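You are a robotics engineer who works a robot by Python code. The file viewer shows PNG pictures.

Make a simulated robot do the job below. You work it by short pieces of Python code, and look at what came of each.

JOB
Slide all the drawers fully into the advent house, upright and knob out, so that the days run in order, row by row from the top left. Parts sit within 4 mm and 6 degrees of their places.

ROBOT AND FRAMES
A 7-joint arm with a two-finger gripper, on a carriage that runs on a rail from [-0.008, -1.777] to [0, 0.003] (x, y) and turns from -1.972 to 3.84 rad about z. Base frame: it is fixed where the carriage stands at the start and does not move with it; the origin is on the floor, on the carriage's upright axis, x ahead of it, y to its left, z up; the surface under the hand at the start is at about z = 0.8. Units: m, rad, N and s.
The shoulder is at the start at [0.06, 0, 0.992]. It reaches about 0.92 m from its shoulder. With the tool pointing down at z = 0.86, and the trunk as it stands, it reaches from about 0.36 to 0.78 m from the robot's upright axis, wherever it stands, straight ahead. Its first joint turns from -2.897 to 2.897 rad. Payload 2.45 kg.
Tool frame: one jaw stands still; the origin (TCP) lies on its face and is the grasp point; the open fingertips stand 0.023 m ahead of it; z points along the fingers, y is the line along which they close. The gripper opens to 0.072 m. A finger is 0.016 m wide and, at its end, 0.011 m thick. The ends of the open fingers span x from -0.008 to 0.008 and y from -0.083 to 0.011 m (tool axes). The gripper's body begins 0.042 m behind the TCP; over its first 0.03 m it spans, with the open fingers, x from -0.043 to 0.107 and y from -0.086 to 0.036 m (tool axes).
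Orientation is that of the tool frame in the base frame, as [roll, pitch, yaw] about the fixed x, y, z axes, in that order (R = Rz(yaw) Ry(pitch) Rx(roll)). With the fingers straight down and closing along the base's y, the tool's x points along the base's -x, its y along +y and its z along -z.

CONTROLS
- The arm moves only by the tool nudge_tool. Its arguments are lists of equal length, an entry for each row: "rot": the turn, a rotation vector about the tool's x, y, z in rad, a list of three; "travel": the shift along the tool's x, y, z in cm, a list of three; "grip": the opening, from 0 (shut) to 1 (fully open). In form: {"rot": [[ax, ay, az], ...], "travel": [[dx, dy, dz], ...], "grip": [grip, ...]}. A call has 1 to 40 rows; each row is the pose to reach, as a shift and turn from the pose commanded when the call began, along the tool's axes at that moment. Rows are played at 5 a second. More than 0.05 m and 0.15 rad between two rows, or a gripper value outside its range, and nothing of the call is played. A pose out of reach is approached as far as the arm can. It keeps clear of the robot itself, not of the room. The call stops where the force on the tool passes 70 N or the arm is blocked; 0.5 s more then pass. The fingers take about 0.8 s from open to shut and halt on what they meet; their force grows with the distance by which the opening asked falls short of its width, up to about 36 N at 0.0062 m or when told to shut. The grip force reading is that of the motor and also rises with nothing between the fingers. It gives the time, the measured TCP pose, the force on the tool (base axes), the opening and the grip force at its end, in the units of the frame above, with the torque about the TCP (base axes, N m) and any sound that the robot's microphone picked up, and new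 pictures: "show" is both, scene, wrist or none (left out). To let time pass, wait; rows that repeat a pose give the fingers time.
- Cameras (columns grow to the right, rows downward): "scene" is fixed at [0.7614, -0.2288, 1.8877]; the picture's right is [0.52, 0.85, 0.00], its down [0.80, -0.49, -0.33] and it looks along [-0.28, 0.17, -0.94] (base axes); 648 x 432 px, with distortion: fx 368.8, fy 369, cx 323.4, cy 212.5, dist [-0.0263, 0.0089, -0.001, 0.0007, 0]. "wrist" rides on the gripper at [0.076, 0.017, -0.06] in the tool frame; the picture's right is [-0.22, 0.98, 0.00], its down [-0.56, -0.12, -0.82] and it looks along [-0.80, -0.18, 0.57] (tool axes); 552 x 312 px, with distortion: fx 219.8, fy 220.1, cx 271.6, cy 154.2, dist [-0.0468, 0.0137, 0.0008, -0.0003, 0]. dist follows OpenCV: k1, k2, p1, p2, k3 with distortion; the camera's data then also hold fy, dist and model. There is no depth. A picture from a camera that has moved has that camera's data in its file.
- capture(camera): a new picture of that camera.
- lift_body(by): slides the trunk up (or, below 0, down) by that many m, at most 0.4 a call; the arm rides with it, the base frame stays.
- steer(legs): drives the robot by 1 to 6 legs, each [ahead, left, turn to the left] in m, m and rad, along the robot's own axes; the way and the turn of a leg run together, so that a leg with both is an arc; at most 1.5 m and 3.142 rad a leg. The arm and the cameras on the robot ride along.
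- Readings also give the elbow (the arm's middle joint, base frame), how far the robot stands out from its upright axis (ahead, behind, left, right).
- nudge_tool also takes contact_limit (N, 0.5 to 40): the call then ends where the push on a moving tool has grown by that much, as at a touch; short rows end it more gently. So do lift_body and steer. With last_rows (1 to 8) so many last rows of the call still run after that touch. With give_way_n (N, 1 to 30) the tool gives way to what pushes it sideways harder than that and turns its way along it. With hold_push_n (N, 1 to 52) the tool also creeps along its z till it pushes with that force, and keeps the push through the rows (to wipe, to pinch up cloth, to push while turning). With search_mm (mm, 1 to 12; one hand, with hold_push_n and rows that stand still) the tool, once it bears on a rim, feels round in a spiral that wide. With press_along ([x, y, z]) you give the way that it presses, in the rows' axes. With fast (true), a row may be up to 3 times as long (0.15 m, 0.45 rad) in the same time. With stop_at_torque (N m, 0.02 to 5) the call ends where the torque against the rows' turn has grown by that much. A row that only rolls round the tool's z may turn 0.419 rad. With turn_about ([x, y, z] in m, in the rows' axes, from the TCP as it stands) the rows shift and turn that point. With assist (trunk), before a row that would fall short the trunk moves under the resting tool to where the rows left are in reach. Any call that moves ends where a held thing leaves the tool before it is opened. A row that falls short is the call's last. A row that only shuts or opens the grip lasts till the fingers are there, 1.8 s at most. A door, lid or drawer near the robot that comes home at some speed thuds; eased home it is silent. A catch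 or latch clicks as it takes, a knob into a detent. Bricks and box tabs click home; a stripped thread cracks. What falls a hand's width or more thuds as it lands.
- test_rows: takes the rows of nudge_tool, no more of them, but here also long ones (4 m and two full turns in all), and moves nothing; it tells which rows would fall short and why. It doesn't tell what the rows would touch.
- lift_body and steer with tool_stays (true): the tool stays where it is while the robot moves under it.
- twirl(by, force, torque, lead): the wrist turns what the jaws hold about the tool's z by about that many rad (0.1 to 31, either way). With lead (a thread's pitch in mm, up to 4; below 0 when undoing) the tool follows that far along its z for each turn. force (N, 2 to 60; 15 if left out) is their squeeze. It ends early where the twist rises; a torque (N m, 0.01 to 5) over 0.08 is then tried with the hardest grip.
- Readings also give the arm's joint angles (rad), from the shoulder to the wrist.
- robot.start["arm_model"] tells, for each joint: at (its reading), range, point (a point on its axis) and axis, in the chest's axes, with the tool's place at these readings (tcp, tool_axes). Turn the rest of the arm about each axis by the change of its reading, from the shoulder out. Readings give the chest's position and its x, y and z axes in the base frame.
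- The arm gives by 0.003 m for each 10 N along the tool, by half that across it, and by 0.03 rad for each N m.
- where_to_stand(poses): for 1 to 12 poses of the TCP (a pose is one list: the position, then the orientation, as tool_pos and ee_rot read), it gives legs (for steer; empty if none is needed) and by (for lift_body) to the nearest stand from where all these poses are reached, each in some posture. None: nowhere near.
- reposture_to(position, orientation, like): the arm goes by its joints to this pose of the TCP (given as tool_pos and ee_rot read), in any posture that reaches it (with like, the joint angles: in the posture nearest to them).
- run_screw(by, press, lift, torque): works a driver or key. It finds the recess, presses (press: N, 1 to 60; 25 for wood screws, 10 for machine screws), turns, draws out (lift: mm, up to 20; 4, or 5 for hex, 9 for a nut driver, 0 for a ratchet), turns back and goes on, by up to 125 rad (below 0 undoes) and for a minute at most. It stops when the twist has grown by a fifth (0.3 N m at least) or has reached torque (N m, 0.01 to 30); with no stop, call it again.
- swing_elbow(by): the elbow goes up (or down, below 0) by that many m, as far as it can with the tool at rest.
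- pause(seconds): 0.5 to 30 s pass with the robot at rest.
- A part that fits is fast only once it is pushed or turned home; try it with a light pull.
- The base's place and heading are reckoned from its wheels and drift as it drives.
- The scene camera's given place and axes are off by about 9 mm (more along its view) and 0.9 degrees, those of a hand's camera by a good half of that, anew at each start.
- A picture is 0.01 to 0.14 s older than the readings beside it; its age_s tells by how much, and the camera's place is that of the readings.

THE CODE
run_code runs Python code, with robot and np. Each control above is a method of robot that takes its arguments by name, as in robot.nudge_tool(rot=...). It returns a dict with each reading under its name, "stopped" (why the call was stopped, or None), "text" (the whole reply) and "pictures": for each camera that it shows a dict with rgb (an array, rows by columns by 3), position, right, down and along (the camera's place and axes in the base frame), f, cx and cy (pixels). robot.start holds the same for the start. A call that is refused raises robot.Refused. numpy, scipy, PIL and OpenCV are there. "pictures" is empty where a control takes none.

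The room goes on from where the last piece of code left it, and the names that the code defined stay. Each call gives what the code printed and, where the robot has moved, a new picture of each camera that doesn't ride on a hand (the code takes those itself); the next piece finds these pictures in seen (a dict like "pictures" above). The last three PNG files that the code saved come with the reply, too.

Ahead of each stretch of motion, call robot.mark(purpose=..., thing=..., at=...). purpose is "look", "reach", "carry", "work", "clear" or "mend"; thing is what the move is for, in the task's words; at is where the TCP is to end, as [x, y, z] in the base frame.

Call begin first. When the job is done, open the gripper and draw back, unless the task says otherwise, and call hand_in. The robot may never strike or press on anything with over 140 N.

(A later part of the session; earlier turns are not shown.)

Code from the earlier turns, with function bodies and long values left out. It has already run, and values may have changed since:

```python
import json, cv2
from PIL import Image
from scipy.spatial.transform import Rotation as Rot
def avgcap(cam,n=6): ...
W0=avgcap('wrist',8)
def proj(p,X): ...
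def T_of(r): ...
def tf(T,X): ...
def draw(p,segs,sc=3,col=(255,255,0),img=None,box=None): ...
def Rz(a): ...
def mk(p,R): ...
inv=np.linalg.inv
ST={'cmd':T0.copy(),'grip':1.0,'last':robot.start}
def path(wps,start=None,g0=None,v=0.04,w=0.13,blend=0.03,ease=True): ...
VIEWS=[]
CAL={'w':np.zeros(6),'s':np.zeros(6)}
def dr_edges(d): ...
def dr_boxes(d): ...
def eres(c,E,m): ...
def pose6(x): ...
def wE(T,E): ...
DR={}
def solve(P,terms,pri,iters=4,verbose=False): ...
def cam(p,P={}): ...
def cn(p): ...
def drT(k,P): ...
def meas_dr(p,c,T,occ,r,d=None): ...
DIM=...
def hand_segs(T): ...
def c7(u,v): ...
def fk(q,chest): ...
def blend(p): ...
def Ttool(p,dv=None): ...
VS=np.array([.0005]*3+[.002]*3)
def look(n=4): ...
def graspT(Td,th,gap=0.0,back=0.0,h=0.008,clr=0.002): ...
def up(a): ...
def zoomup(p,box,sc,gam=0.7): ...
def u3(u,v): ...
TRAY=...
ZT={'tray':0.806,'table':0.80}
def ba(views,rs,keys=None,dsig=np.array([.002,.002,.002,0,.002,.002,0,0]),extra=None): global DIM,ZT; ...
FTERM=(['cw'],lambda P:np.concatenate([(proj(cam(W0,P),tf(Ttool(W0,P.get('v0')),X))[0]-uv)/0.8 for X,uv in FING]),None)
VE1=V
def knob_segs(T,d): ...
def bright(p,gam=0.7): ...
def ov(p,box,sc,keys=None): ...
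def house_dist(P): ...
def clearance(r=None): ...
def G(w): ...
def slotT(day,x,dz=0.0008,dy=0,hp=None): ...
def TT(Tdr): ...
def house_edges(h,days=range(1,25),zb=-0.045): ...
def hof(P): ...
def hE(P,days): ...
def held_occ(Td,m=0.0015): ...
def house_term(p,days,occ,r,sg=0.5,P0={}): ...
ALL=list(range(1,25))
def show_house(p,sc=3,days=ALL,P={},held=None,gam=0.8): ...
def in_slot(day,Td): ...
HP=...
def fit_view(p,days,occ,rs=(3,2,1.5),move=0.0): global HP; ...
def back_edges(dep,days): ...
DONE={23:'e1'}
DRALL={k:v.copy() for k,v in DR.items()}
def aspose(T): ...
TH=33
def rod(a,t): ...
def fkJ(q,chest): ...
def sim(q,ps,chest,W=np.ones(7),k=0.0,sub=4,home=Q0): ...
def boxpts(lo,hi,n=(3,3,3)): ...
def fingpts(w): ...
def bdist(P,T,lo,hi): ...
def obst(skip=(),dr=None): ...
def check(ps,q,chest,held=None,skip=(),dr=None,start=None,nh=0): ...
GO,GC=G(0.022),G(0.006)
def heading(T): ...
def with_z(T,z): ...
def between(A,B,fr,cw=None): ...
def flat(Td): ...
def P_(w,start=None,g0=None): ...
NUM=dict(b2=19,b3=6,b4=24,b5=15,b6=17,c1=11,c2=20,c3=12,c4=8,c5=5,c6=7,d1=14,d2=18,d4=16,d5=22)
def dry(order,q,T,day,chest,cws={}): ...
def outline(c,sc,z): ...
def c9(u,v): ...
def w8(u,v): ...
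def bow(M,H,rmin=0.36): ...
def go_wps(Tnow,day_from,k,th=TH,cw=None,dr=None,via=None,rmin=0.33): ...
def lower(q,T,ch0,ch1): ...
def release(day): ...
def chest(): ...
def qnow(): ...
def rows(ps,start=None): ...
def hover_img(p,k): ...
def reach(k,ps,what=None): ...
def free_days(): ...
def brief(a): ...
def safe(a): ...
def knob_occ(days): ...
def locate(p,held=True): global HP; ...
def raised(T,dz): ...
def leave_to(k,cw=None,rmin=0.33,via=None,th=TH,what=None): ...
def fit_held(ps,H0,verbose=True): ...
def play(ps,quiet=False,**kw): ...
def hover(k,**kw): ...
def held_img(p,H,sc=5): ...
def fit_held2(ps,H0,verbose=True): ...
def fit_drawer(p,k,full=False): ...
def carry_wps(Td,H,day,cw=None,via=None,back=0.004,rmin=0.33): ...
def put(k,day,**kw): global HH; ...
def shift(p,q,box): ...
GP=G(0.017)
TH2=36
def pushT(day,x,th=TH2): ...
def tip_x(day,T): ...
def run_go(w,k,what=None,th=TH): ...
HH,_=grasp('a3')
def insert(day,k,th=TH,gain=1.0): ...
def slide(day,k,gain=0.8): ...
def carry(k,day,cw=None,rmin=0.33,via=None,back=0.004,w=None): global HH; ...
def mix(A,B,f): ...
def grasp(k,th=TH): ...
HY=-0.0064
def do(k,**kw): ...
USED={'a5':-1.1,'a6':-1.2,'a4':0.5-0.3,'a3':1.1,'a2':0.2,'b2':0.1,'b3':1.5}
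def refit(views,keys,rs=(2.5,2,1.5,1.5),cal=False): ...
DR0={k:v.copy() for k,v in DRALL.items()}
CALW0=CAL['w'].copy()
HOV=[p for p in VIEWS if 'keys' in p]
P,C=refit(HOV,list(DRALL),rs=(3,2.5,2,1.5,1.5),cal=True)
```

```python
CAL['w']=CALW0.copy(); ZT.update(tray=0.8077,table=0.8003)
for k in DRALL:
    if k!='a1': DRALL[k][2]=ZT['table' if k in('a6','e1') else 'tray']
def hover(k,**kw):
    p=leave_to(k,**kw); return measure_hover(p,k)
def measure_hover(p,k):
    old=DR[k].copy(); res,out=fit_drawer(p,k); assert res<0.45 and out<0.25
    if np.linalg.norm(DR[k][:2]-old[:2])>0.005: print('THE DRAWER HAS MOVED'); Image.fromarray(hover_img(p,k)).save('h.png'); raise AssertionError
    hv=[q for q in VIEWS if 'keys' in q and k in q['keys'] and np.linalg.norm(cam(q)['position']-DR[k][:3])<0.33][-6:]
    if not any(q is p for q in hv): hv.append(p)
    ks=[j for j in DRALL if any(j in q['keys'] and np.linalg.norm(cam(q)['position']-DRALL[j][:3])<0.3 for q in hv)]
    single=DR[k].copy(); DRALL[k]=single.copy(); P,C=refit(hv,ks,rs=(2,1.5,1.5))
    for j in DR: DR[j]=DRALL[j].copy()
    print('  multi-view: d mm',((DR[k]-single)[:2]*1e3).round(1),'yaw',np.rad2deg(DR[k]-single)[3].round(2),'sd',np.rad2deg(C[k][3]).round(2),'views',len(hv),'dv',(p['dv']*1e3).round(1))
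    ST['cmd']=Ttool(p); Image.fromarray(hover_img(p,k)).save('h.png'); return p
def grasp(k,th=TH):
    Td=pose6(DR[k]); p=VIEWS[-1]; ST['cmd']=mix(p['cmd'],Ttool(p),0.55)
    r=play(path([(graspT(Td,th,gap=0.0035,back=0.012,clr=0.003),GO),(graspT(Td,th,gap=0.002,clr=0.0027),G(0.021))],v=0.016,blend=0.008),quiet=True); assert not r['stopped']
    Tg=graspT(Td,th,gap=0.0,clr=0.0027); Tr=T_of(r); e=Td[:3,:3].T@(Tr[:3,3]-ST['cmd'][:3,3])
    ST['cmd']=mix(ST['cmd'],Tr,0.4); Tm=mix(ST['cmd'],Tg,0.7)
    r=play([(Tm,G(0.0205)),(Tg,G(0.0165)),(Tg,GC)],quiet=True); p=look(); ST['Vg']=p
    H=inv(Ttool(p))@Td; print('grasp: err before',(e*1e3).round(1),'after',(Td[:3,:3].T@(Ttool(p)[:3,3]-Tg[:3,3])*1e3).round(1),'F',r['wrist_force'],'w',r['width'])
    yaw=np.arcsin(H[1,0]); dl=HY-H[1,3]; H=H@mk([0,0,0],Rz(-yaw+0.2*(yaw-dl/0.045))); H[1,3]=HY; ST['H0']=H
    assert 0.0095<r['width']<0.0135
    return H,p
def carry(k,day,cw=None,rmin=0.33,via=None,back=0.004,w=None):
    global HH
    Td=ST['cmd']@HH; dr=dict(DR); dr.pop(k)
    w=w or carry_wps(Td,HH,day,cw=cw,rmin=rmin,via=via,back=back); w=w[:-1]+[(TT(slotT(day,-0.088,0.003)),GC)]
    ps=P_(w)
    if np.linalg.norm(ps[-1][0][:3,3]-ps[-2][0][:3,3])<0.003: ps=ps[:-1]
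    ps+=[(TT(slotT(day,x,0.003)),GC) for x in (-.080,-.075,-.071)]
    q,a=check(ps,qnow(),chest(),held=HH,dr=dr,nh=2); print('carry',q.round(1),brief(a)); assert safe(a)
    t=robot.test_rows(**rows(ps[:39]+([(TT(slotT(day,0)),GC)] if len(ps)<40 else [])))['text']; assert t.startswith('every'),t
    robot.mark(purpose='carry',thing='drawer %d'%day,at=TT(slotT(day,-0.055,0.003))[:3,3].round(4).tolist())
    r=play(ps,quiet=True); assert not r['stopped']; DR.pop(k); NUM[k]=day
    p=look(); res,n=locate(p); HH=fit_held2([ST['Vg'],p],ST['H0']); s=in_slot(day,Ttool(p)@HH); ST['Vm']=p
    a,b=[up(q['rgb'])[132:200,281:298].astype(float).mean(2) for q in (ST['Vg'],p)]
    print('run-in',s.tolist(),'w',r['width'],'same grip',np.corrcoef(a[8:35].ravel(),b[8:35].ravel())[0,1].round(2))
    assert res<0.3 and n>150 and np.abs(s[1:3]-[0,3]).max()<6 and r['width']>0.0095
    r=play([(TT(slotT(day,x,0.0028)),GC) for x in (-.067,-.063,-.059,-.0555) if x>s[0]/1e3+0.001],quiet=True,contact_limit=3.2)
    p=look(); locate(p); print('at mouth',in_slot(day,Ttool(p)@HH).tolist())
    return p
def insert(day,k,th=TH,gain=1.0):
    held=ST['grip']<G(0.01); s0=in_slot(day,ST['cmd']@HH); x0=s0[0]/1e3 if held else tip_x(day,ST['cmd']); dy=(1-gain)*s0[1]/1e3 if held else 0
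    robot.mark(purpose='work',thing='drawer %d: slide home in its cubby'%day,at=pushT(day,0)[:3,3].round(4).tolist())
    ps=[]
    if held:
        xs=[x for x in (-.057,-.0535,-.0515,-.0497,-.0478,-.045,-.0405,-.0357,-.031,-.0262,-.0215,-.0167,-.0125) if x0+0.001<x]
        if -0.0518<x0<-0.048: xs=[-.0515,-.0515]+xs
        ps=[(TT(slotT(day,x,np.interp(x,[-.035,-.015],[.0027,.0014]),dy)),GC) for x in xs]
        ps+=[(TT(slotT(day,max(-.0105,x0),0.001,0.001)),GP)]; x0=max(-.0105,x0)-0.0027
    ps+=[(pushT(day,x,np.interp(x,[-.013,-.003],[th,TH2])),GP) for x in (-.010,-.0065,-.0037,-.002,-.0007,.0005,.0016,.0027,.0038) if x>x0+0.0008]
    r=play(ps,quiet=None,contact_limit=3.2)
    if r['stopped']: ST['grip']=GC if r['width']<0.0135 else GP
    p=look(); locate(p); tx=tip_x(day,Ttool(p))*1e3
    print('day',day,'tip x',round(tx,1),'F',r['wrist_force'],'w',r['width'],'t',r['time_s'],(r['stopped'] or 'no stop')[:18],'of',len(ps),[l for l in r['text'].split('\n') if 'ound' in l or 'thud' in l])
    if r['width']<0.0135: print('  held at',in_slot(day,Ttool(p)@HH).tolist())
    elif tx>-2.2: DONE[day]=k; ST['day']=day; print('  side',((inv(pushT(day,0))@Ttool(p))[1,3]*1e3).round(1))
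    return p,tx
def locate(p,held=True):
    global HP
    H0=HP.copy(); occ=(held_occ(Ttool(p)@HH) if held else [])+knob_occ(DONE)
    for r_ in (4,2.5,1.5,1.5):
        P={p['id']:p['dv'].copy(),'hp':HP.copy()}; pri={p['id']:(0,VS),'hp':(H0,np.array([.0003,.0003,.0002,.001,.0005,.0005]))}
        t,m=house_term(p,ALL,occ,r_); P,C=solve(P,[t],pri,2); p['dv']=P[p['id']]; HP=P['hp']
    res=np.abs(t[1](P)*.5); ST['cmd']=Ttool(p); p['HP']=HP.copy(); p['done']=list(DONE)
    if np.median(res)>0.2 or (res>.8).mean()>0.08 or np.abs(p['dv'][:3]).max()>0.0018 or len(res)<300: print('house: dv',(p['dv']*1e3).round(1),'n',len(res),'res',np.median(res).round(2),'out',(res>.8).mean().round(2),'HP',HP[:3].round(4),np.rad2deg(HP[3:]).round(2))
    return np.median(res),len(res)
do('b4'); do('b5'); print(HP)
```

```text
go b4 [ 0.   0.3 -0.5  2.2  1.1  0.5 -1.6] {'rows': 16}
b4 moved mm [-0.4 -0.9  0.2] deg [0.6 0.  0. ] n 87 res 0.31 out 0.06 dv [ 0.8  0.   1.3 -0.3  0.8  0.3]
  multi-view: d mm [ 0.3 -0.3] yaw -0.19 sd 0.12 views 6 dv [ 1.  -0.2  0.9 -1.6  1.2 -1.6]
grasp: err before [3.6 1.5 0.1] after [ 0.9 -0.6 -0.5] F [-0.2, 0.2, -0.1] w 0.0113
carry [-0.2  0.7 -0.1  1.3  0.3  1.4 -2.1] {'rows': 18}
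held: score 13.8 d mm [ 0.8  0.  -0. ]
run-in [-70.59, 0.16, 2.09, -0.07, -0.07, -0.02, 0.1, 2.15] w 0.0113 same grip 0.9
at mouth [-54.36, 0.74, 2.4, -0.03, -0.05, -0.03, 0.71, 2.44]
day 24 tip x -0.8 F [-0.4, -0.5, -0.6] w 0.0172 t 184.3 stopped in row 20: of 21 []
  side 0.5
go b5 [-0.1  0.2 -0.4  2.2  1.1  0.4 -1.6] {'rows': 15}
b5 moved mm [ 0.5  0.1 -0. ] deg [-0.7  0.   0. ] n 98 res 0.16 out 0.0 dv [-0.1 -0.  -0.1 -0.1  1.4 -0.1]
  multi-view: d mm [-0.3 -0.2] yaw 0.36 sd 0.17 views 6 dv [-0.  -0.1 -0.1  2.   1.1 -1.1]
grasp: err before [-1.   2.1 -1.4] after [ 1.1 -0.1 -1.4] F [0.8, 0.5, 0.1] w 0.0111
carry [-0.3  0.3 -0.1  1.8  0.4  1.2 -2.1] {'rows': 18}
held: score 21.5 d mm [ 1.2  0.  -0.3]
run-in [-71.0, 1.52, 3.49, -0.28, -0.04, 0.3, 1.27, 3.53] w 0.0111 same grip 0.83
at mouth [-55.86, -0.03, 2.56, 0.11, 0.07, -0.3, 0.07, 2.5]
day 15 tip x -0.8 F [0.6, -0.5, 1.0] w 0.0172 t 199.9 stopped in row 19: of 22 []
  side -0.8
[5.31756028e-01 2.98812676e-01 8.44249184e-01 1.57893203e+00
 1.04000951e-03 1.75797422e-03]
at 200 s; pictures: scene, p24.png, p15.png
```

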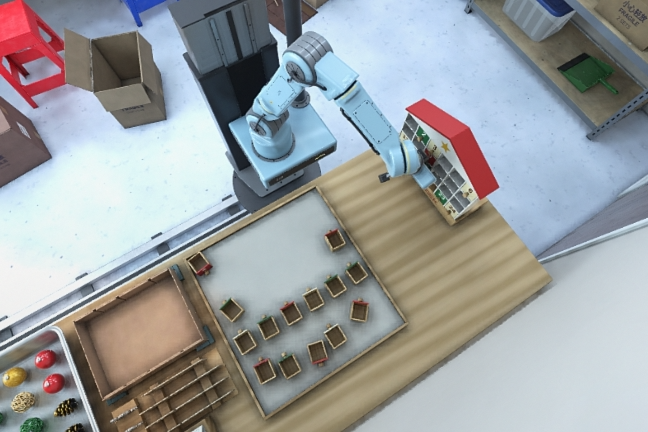

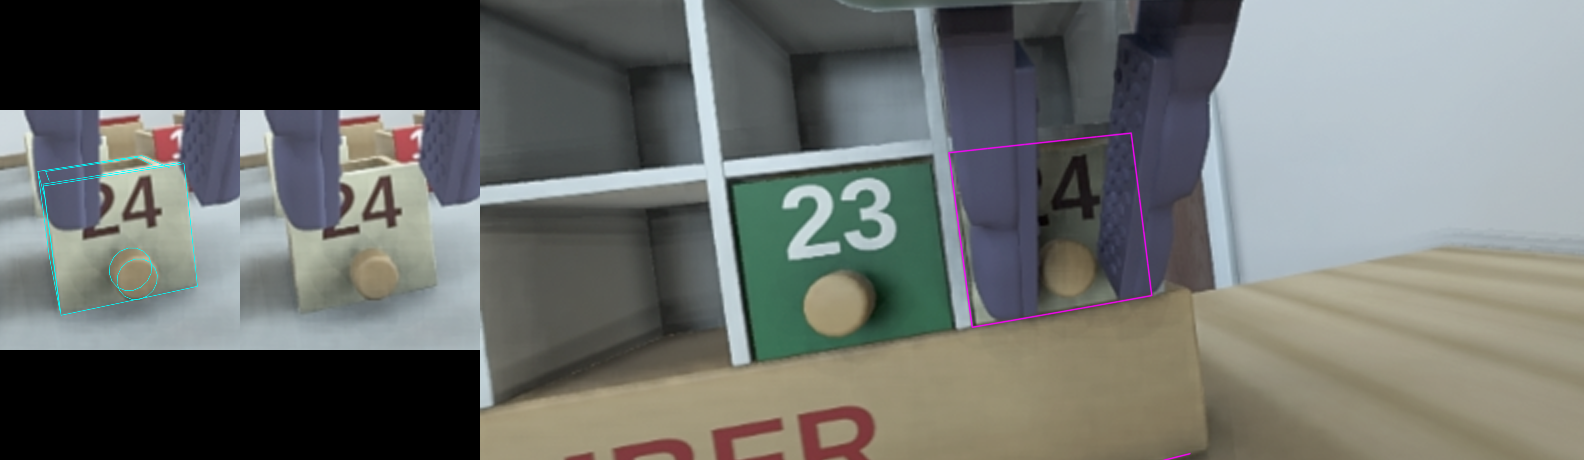

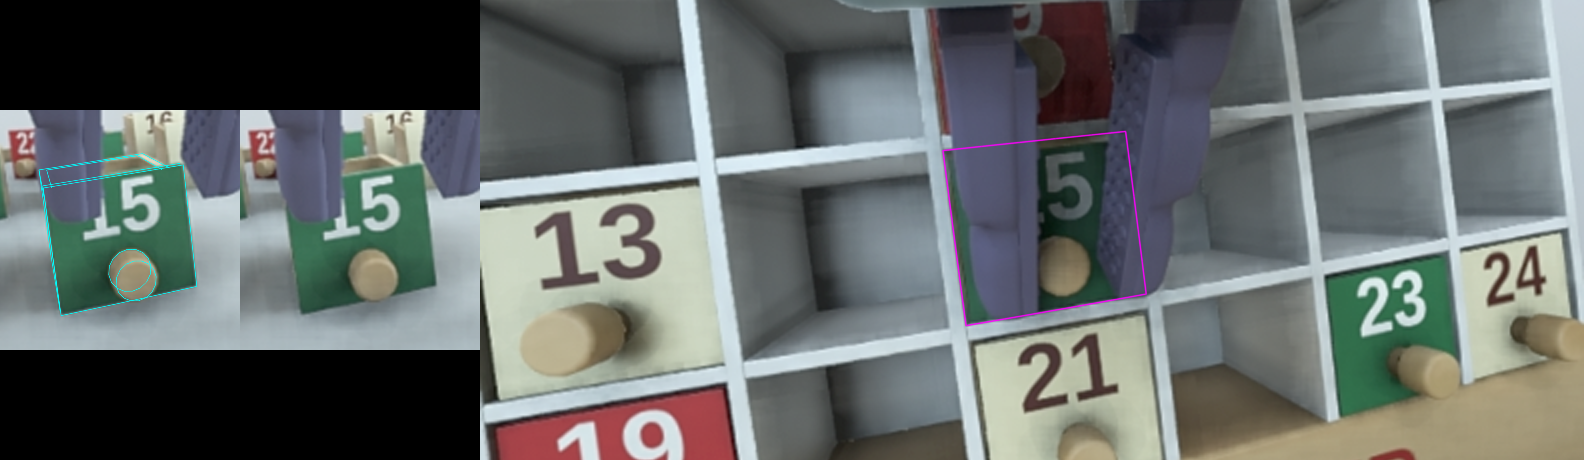

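```python
do('b6'); do('c6'); do('c5'); print(HP.round(4))
```

```text
go b6 [-0.1  0.2 -0.2  2.3  0.4  0.1 -0.4] {'j6': 0.1, 'rows': 16}
b6 moved mm [1.6 1.8 0. ] deg [-0.5  0.   0. ] n 88 res 0.17 out 0.05 dv [ 0.1 -0.1  0.1  0.1  1.3 -0.1]
  multi-view: d mm [-1.1 -1.3] yaw 0.95 sd 0.13 views 6 dv [ 1.  -1.2 -0.1  2.9 -1.4 -1.4]
grasp: err before [-0.1  1.7  0. ] after [-0.1 -0.4  0.5] F [-0.2, -0.2, 0.0] w 0.0112
carry [-0.1  0.5  0.2  1.4  0.2  1.3 -1.9] {'j6': 0.17, 'rows': 19}
held: score 22.9 d mm [-0.4  0.   1.8]
run-in [-71.72, -0.87, 5.53, -0.3, -0.1, -0.13, -1.13, 5.62] w 0.0112 same grip 0.94
at mouth [-55.39, -0.25, 2.3, 0.18, -0.11, -0.2, -0.1, 2.4]
day 17 tip x -0.9 F [0.1, -2.0, 0.0] w 0.0172 t 216.5 stopped in row 21: of 22 []
  side -0.1
go c6 [-0.1  0.4 -0.2  1.9  0.6  0.3 -0.9] {'rows': 15}
c6 moved mm [ 0.3 -0.3  0.1] deg [-0.  0.  0.] n 94 res 0.2 out 0.07 dv [ 0.2  0.   0.3  0.   1.3 -0. ]
  multi-view: d mm [-0.4  0.4] yaw -0.12 sd 0.22 views 6 dv [ 0.7  0.6 -0.1  1.3  1.4  3.1]
grasp: err before [ 0.9 -0.8 -1.6] after [-1.7 -0.6 -0. ] F [0.1, 0.1, -0.4] w 0.0115
carry [-0.2  0.   0.1  2.   0.3  1.2 -1.9] {'rows': 18}
held: score 23.2 d mm [-0.8  0.  -0.2]
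run-in [-72.73, 0.48, 3.65, -0.01, -0.05, -0.18, 0.48, 3.69] w 0.0115 same grip 0.93
at mouth [-54.73, -1.03, 3.46, 0.01, -0.02, -0.16, -1.02, 3.48]
day 7 tip x -0.9 F [-0.5, -0.2, -0.5] w 0.0175 t 232.7 stopped in row 22: of 22 []
  side 1.1
go c5 [ 0.1  0.4 -0.2  1.9  0.6  0.4 -1. ] {'rows': 15}
c5 moved mm [1.  0.8 0.1] deg [-0.7  0.   0. ] n 88 res 0.14 out 0.0 dv [ 0.2 -0.   0.3 -0.1  1.6 -0. ]
  multi-view: d mm [-0.9 -0.5] yaw 0.09 sd 0.22 views 6 dv [ 1.  -0.6  0.2 -0.4 -0.3 -1.1]
grasp: err before [ 1.2  0.3 -0.9] after [ 0.4  0.3 -0.8] F [0.3, 0.1, 0.0] w 0.011
carry [-0.1  0.5  0.2  1.2 -0.   1.6 -1.9] {'rows': 18}
held: score 23.8 d mm [0.  0.  1.1]
run-in [-69.06, -1.13, 2.79, 0.14, 0.23, 0.02, -1.0, 2.59] w 0.011 same grip 0.94
at mouth [-55.95, -0.22, 3.36, 0.14, 0.25, 0.03, -0.1, 3.15]
day 5 tip x -0.7 F [0.4, -1.5, 0.4] w 0.0173 t 248.9 stopped in row 21: of 22 []
  side 0.2
[5.3120e-01 2.9910e-01 8.4430e-01 1.5785e+00 8.0000e-04 1.8000e-03]
at 249 s; pictures: scene, p17.png, p7.png, p5.png
```

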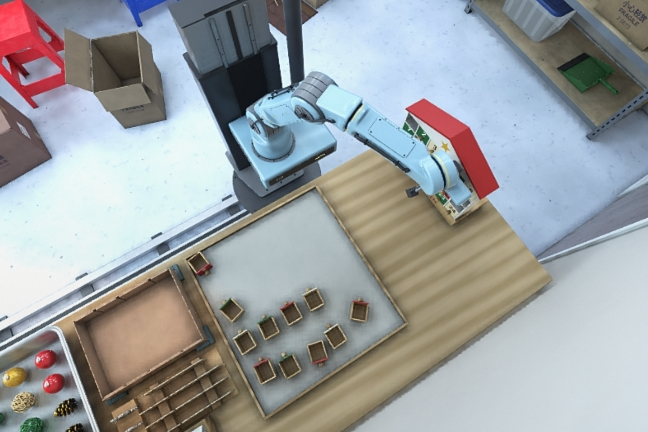

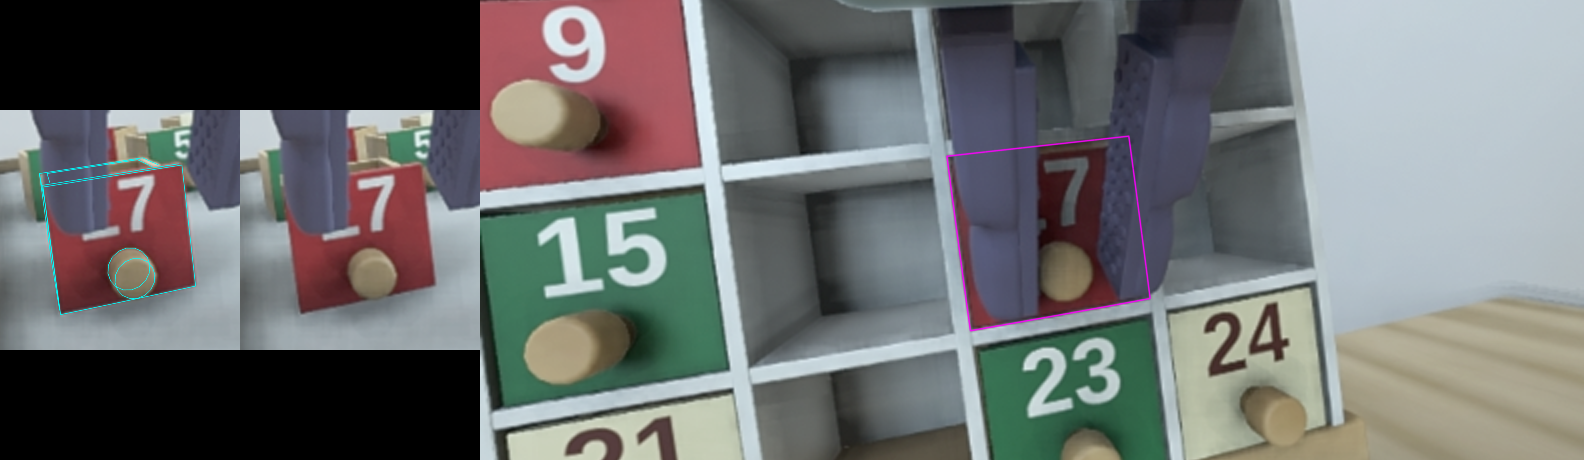

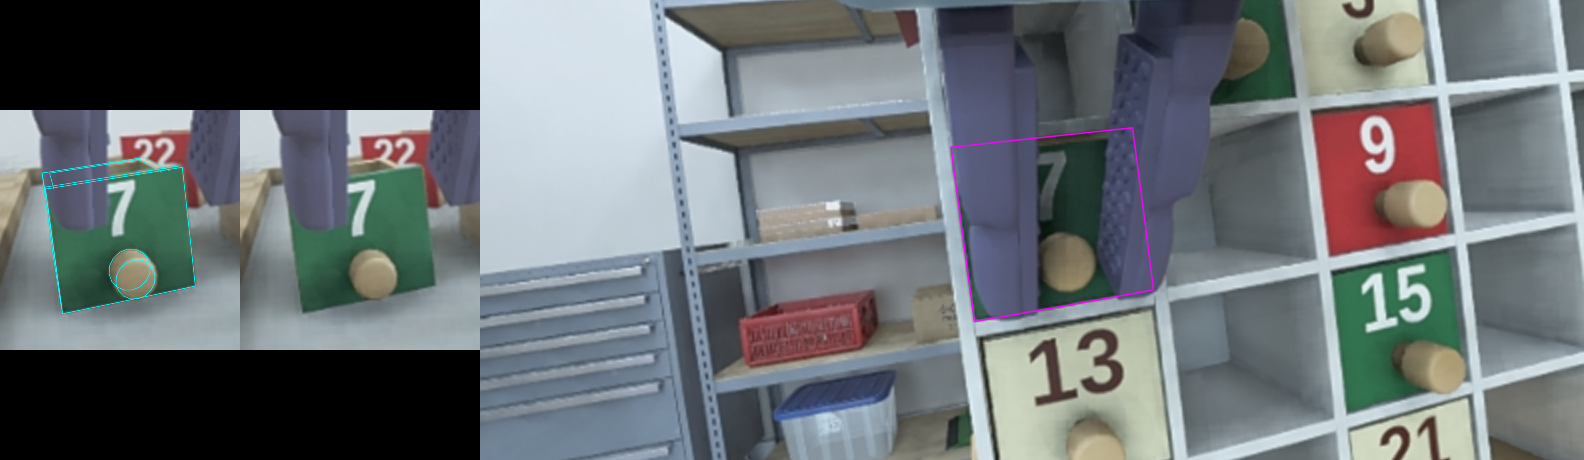

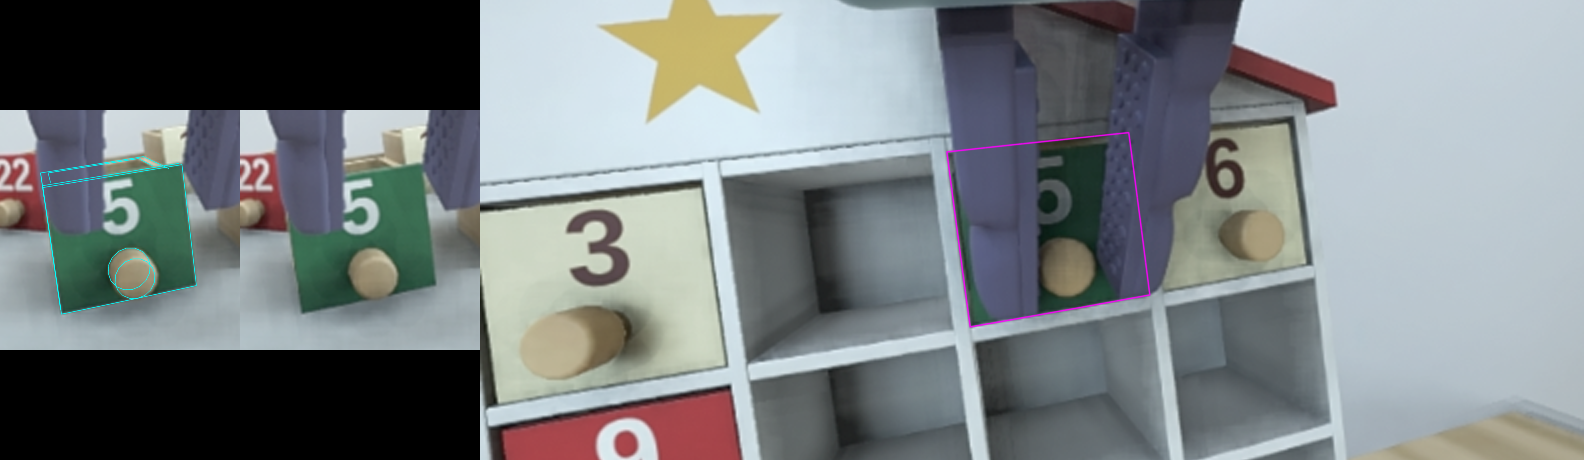

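```python
do('c4'); do('c3'); do('c2'); print(HP.round(4))
```

```text
go c4 [ 0.2  0.5 -0.2  1.8  0.6  0.4 -1. ] {'rows': 16}
c4 moved mm [-0.6 -0.   0.1] deg [0.6 0.  0. ] n 84 res 0.22 out 0.06 dv [ 0.4 -0.   0.7  0.1 -0.5  0. ]
  multi-view: d mm [0.3 0.3] yaw -0.75 sd 0.16 views 6 dv [ 0.6  0.5  0.7  1.7 -4.   0.9]
grasp: err before [-0.7  0.4 -0.8] after [-0.5 -0.1 -0.6] F [0.1, 0.4, -0.8] w 0.0112
carry [-0.   0.2  0.3  1.9  0.3  1.2 -1.9] {'rows': 19}
held: score 13.8 d mm [0.4 0.  0.4]
run-in [-70.03, -1.12, 3.63, -0.24, -0.03, 0.1, -1.33, 3.65] w 0.0112 same grip 0.91
at mouth [-56.4, -0.27, 4.09, 0.2, -0.03, 0.02, -0.1, 4.12]
day 8 tip x -0.8 F [0.0, -1.8, 0.5] w 0.0172 t 265.1 stopped in row 20: of 22 []
  side 0.0
go c3 [ 0.4  0.5 -0.2  1.7  0.6  0.6 -1.3] {'rows': 16}
c3 moved mm [ 0.6 -1.1 -0. ] deg [-0.4  0.   0. ] n 96 res 0.18 out 0.11 dv [ 0.   0.  -0.  -0.   1.5 -0.1]
  multi-view: d mm [-0.   0.5] yaw 0.28 sd 0.16 views 6 dv [ 0.2  0.4 -0.2 -1.9  0.3  1.3]
grasp: err before [1.7 0.2 0.4] after [-0.5 -0.1 -0.7] F [0.0, -0.6, -0.3] w 0.0111
carry [-0.   0.7  0.3  1.1 -0.1  1.5 -1.9] {'rows': 18}
held: score 24.3 d mm [ 0.4  0.  -0.6]
run-in [-70.41, -0.6, 4.43, 0.12, -0.19, -0.01, -0.5, 4.6] w 0.0111 same grip 0.9
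at mouth [-55.61, 0.64, 1.91, 0.11, -0.2, -0.0, 0.73, 2.08]
day 12 tip x -17.6 F [-2.4, -0.8, 0.1] w 0.0171 t 279.6 stopped in row 13: of 22 []
day 12 tip x -0.7 F [0.6, -1.2, 0.3] w 0.0171 t 282.1 stopped in row 9:  of 9 []
  side -0.2
go c2 [ 0.5  0.6 -0.2  1.6  0.6  0.7 -1.4] {'rows': 17}
c2 moved mm [ 3.1 -2.4  0.1] deg [-2.8  0.   0. ] n 81 res 0.17 out 0.01 dv [ 0.5  0.1  0.6 -0.3  2.6 -0.4]
  multi-view: d mm [-1.2  1.3] yaw -0.19 sd 0.18 views 6 dv [ 1.2  0.8  1.5 -2.5 -3.3  0.3]
grasp: err before [ 1.  -1.2 -0.1] after [-0.3  0.4  0.8] F [-0.1, -0.3, -0.5] w 0.0112
carry [ 0.1  0.3  0.4  2.   0.4  0.9 -2. ] {'rows': 19}
held: score 23.2 d mm [0.4 0.  0.9]
run-in [-71.56, 0.14, 2.69, -0.19, 0.03, 0.04, -0.03, 2.66] w 0.0112 same grip 0.93
at mouth [-53.99, 0.41, 3.42, 0.25, -0.01, 0.06, 0.63, 3.43]
day 20 tip x -0.8 F [0.4, -0.4, 0.6] w 0.0174 t 299.1 stopped in row 21: of 21 []
  side 1.3
[5.3170e-01 2.9910e-01 8.4380e-01 1.5784e+00 7.0000e-04 1.9000e-03]
at 299 s; pictures: scene, p8.png, p12.png, p20.png
```

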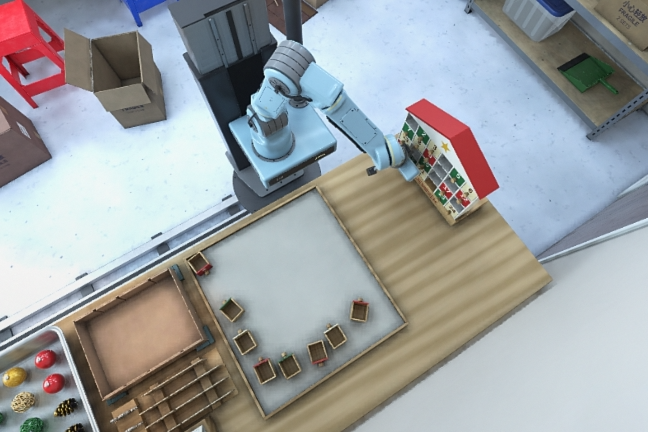

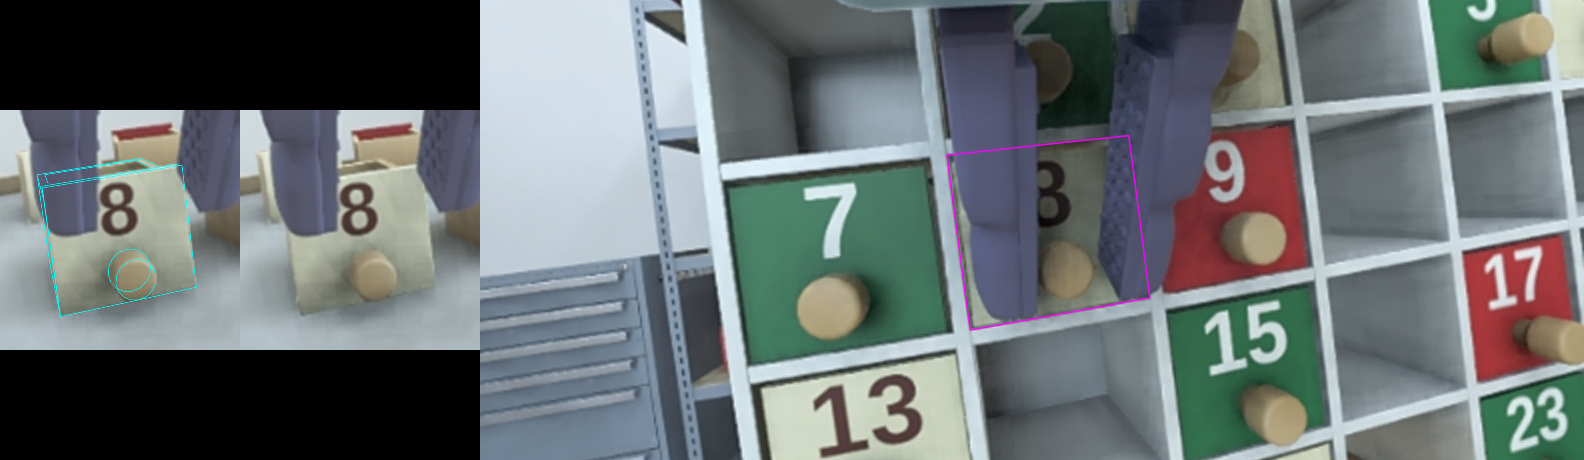

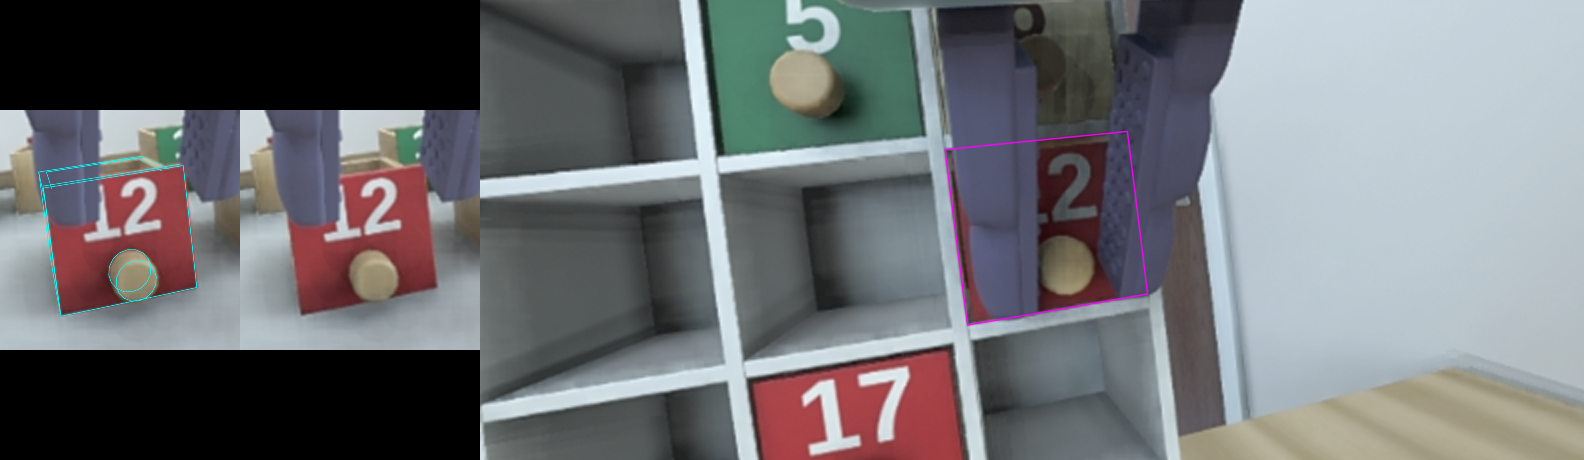

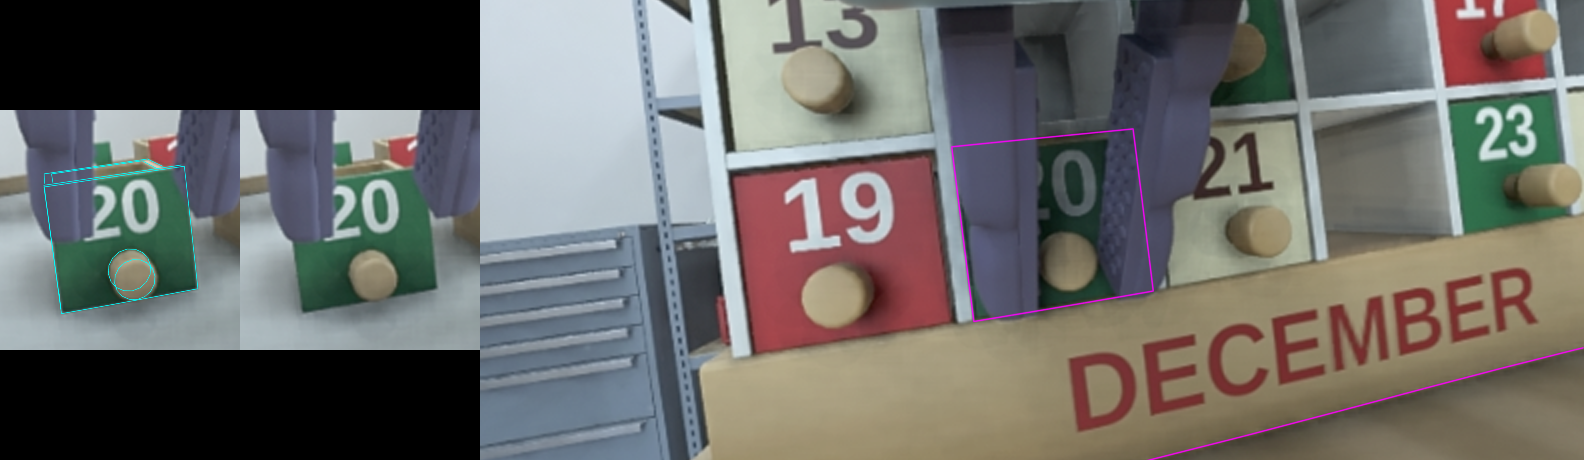

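```python
do('d5'); do('d4'); do('d2'); print(HP.round(4))
```

```text
go d5 [-0.4  0.8 -0.7  1.4  0.   0.7  0.4] {'rows': 21}
d5 moved mm [ 1.6 -0.3 -0. ] deg [-0.8  0.   0. ] n 96 res 0.18 out 0.0 dv [-0.  -0.  -0.1 -0.5  1.4  0.2]
  multi-view: d mm [-1.2  0.1] yaw 0.64 sd 0.17 views 6 dv [ 0.6 -0.6 -0.5  1.   1.1 -0.9]
grasp: err before [ 0.8 -0.1 -0.3] after [ 0.1 -0.2 -0.7] F [-0.3, -0.2, 0.4] w 0.0112
carry [ 0.2  0.5  0.6  1.7  0.1  1.  -1.8] {'rows': 24}
held: score 22.9 d mm [ 0.4  0.  -0.2]
run-in [-70.76, -0.08, 4.22, 0.05, -0.05, -0.23, -0.04, 4.27] w 0.0112 same grip 0.95
at mouth [-56.53, -0.75, 3.04, 0.03, -0.04, -0.27, -0.73, 3.08]
day 22 tip x -15.0 F [-2.7, 0.8, 0.1] w 0.017 t 316.1 stopped in row 13: of 22 []
day 22 tip x -0.9 F [0.7, -0.5, 0.0] w 0.017 t 318.2 stopped in row 8:  of 9 []
  side -1.6
go d4 [ 0.3  0.7 -0.1  1.4  0.3  0.6 -0.8] {'rows': 15}
d4 moved mm [2.6 0.1 0.1] deg [-1.8  0.   0. ] n 75 res 0.24 out 0.04 dv [ 0.3 -0.   0.4 -0.1  1.  -0.3]
  multi-view: d mm [-2.3  0. ] yaw 1.74 sd 0.22 views 6 dv [ 1.4 -0.   0.3  1.   4.8 -1.1]
grasp: err before [-0.8  0.6  0.5] after [-0.3  0.3  0.4] F [-0.1, -0.7, -0.9] w 0.0112
carry [ 0.2  0.5  0.6  1.6  0.   1.1 -1.7] {'rows': 18}
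held: score 14.3 d mm [ 1.6  -0.15  0.1 ]
run-in [-70.33, -1.76, 2.94, -0.12, 0.37, -0.04, -1.86, 2.62] w 0.0112 same grip 0.95
at mouth [-55.49, 0.51, 2.74, -0.13, -0.33, 0.15, 0.39, 3.03]
day 16 tip x -53.4 F [-0.4, -0.2, 0.2] w 0.0112 t 330.9 stopped in row 5:  of 22 []
  held at [-48.86, -0.82, 2.06, 0.02, 0.06, -0.25, -0.81, 2.01]
day 16 tip x -0.8 F [0.0, -0.8, 0.5] w 0.0171 t 335.6 stopped in row 21: of 21 []
  side 0.3
go d2 [ 0.5  0.9 -0.1  1.1  0.2  0.8 -0.9] {'rows': 18}
d2 moved mm [ 2.  -2.5  0.1] deg [1.5 0.  0. ] n 93 res 0.17 out 0.06 dv [ 0.3  0.1  0.4 -0.2  1.4  0.4]
  multi-view: d mm [-0.3  0.9] yaw -0.2 sd 0.22 views 5 dv [ 0.9  0.7  0.8 -0.6  0.2 -1.6]
grasp: err before [ 2.   1.3 -0.3] after [-0.3  0.9  1.5] F [-0.3, -0.4, 0.0] w 0.0112
carry [ 0.1  0.7  0.5  1.2 -0.1  1.4 -1.8] {'rows': 19}
held: score 21.3 d mm [ 0.4  -0.15  1.1 ]
run-in [-69.67, -1.8, 3.49, -0.4, 0.02, 0.32, -2.15, 3.47] w 0.0112 same grip 0.9
at mouth [-55.58, -0.96, 3.83, 0.17, -0.37, 0.07, -0.81, 4.15]
day 18 tip x -22.4 F [0.3, 0.3, 0.1] w 0.0112 t 350.7 stopped in row 12: of 22 []
  held at [-19.11, 0.99, 0.93, 0.18, 0.35, -0.12, 1.15, 0.63]
day 18 tip x -0.7 F [0.0, -0.9, -0.2] w 0.0169 t 353.7 stopped in row 12: of 12 []
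  side -0.7
[5.3150e-01 2.9860e-01 8.4400e-01 1.5766e+00 9.0000e-04 2.1000e-03]
at 354 s; pictures: scene, p22.png, p16.png, p18.png
```

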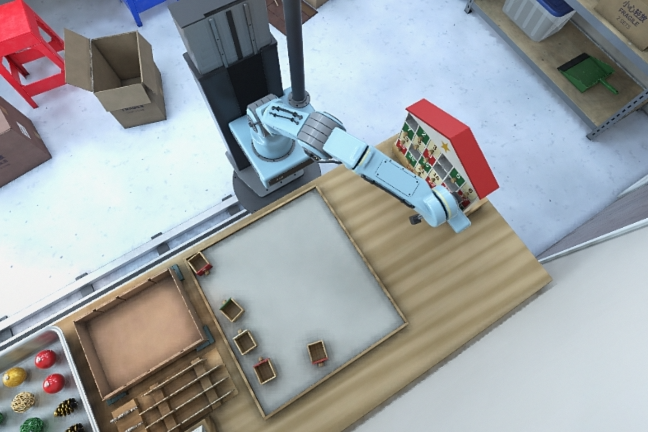

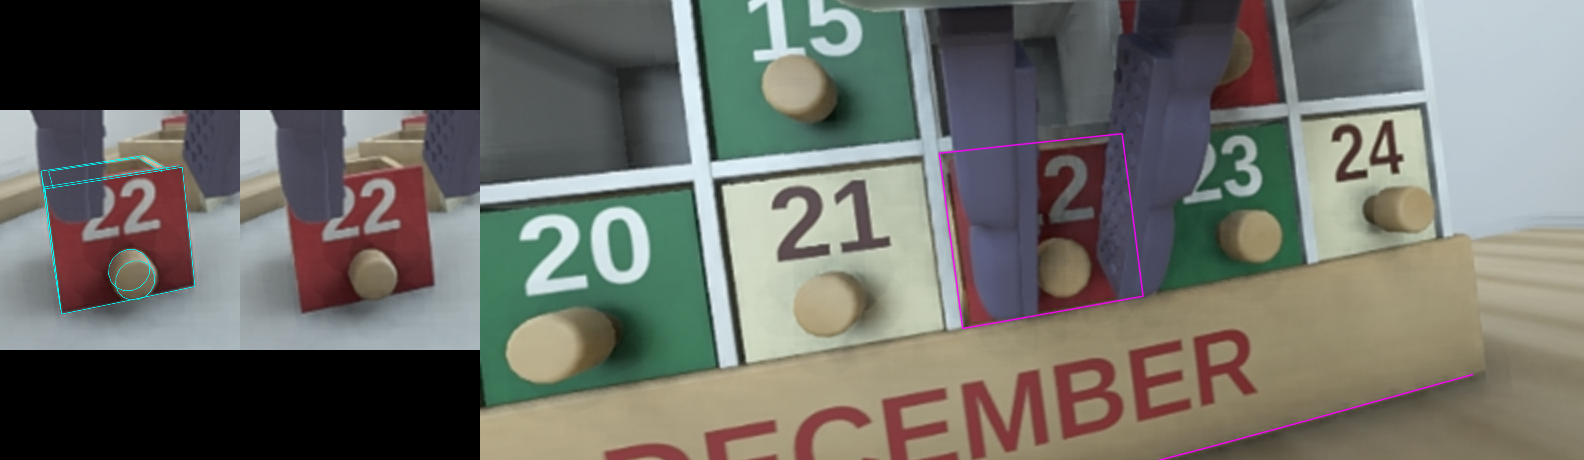

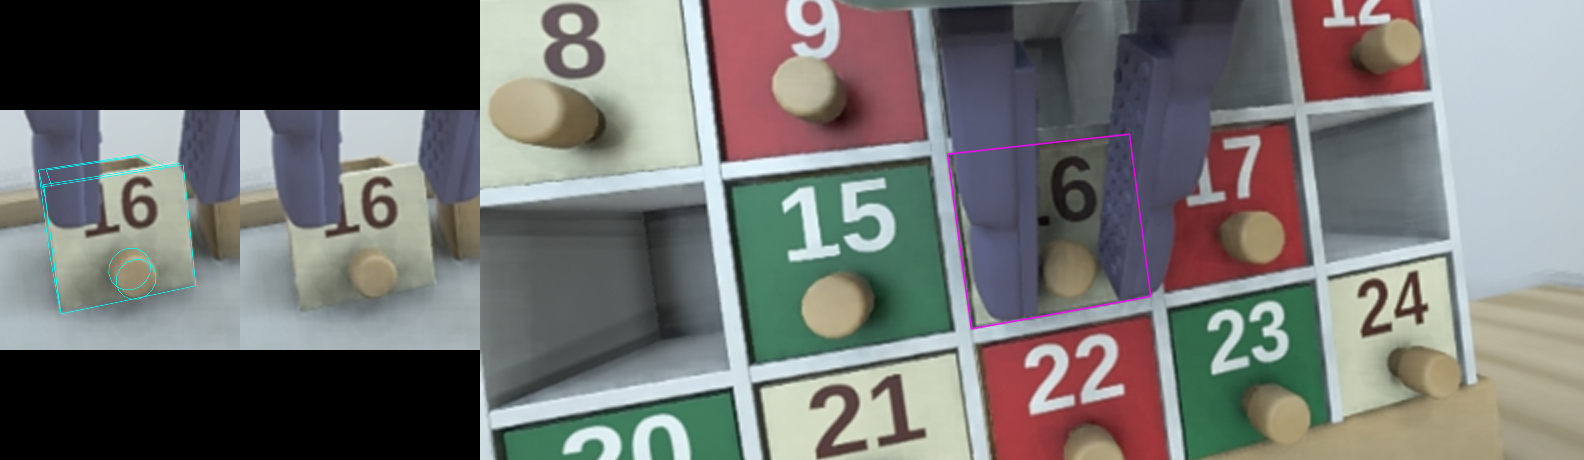

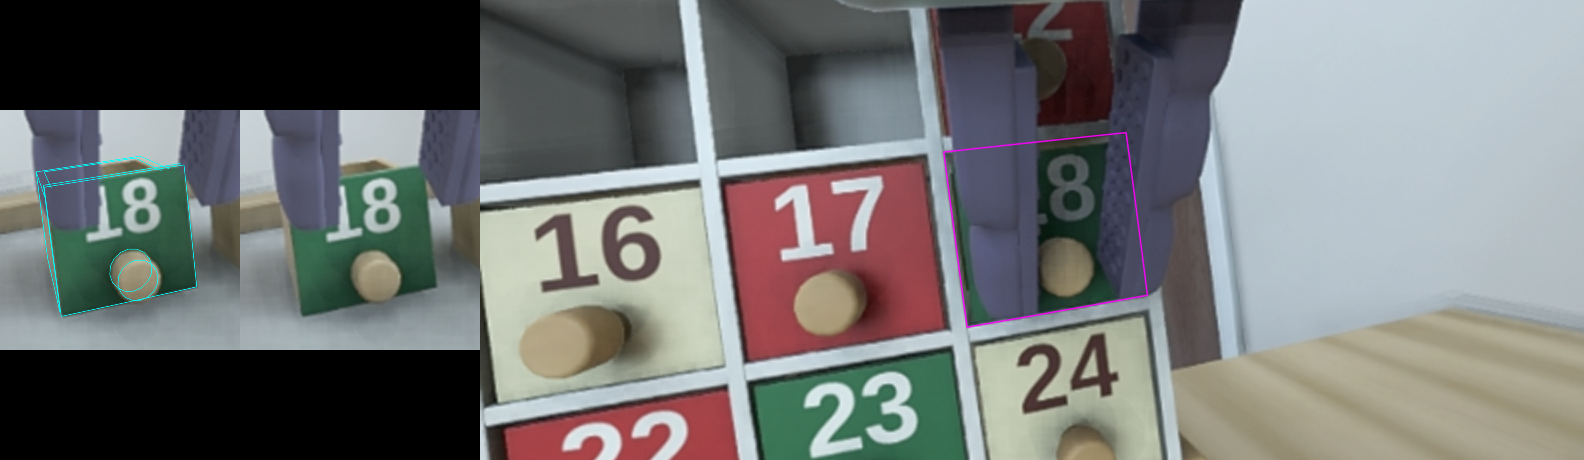

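```python
print({k:(DR[k][:3].round(4).tolist(),np.rad2deg(DR[k][3:]).round(1).tolist()) for k in DR})
ims=[]
for p in VIEWS:
    if 'keys' in p:
        c=cam(p); P=tf(pose6(DR['a1']),[0.025,0,0.02]); u=proj(c,P)[0]; dep=(P[0]-c['position'])@c['along']
        if dep>0.05 and 0<u[0]<552 and 0<u[1]<312: print(p['id'],u.round(),dep.round(2))
S=avgcap('scene',12)
c=cam(S); a=draw(c,wE(pose6(DR['a1']),dr_edges(DIM)),16,col=(0,255,255)); b=cv2.resize(bright(S),None,fx=16,fy=16,interpolation=cv2.INTER_CUBIC)
Image.fromarray(np.hstack([a[243*16:288*16,178*16:223*16],b[243*16:288*16,178*16:223*16]])).save('a.png')
c=cam(W0); c['rgb']=bright(W0); a=draw(c,wE(pose6(DR['a1']),dr_edges(DIM)),9,col=(0,255,255))[0:65*9,20*9:105*9]
V17=[p for p in VIEWS if p.get('id')=='v17'][0]
Image.fromarray(np.hstack([a,ov(VIEWS[40],(430,120,552,237),5,['a1'])])).save('b.png')
```

```text
{'a1': ([0.4234, -0.412, 0.8124], [-171.4, 0.3, 10.9]), 'b1': ([0.5409, -0.3979, 0.8075], [16.1, 0.0, 0.0]), 'c1': ([0.6332, -0.3994, 0.8075], [2.4, 0.0, 0.0]), 'd1': ([0.7248, -0.3869, 0.8075], [-5.6, 0.0, 0.0]), 'd3': ([0.8024, -0.2541, 0.8075], [165.8, 0.0, 0.0])}
v9 [ 22. 186.] 0.44
v17 [377. 131.] 0.42
v35 [ 50. 138.] 0.15
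v40 [132. 113.] 0.14
at 354 s; pictures: a.png, b.png
```

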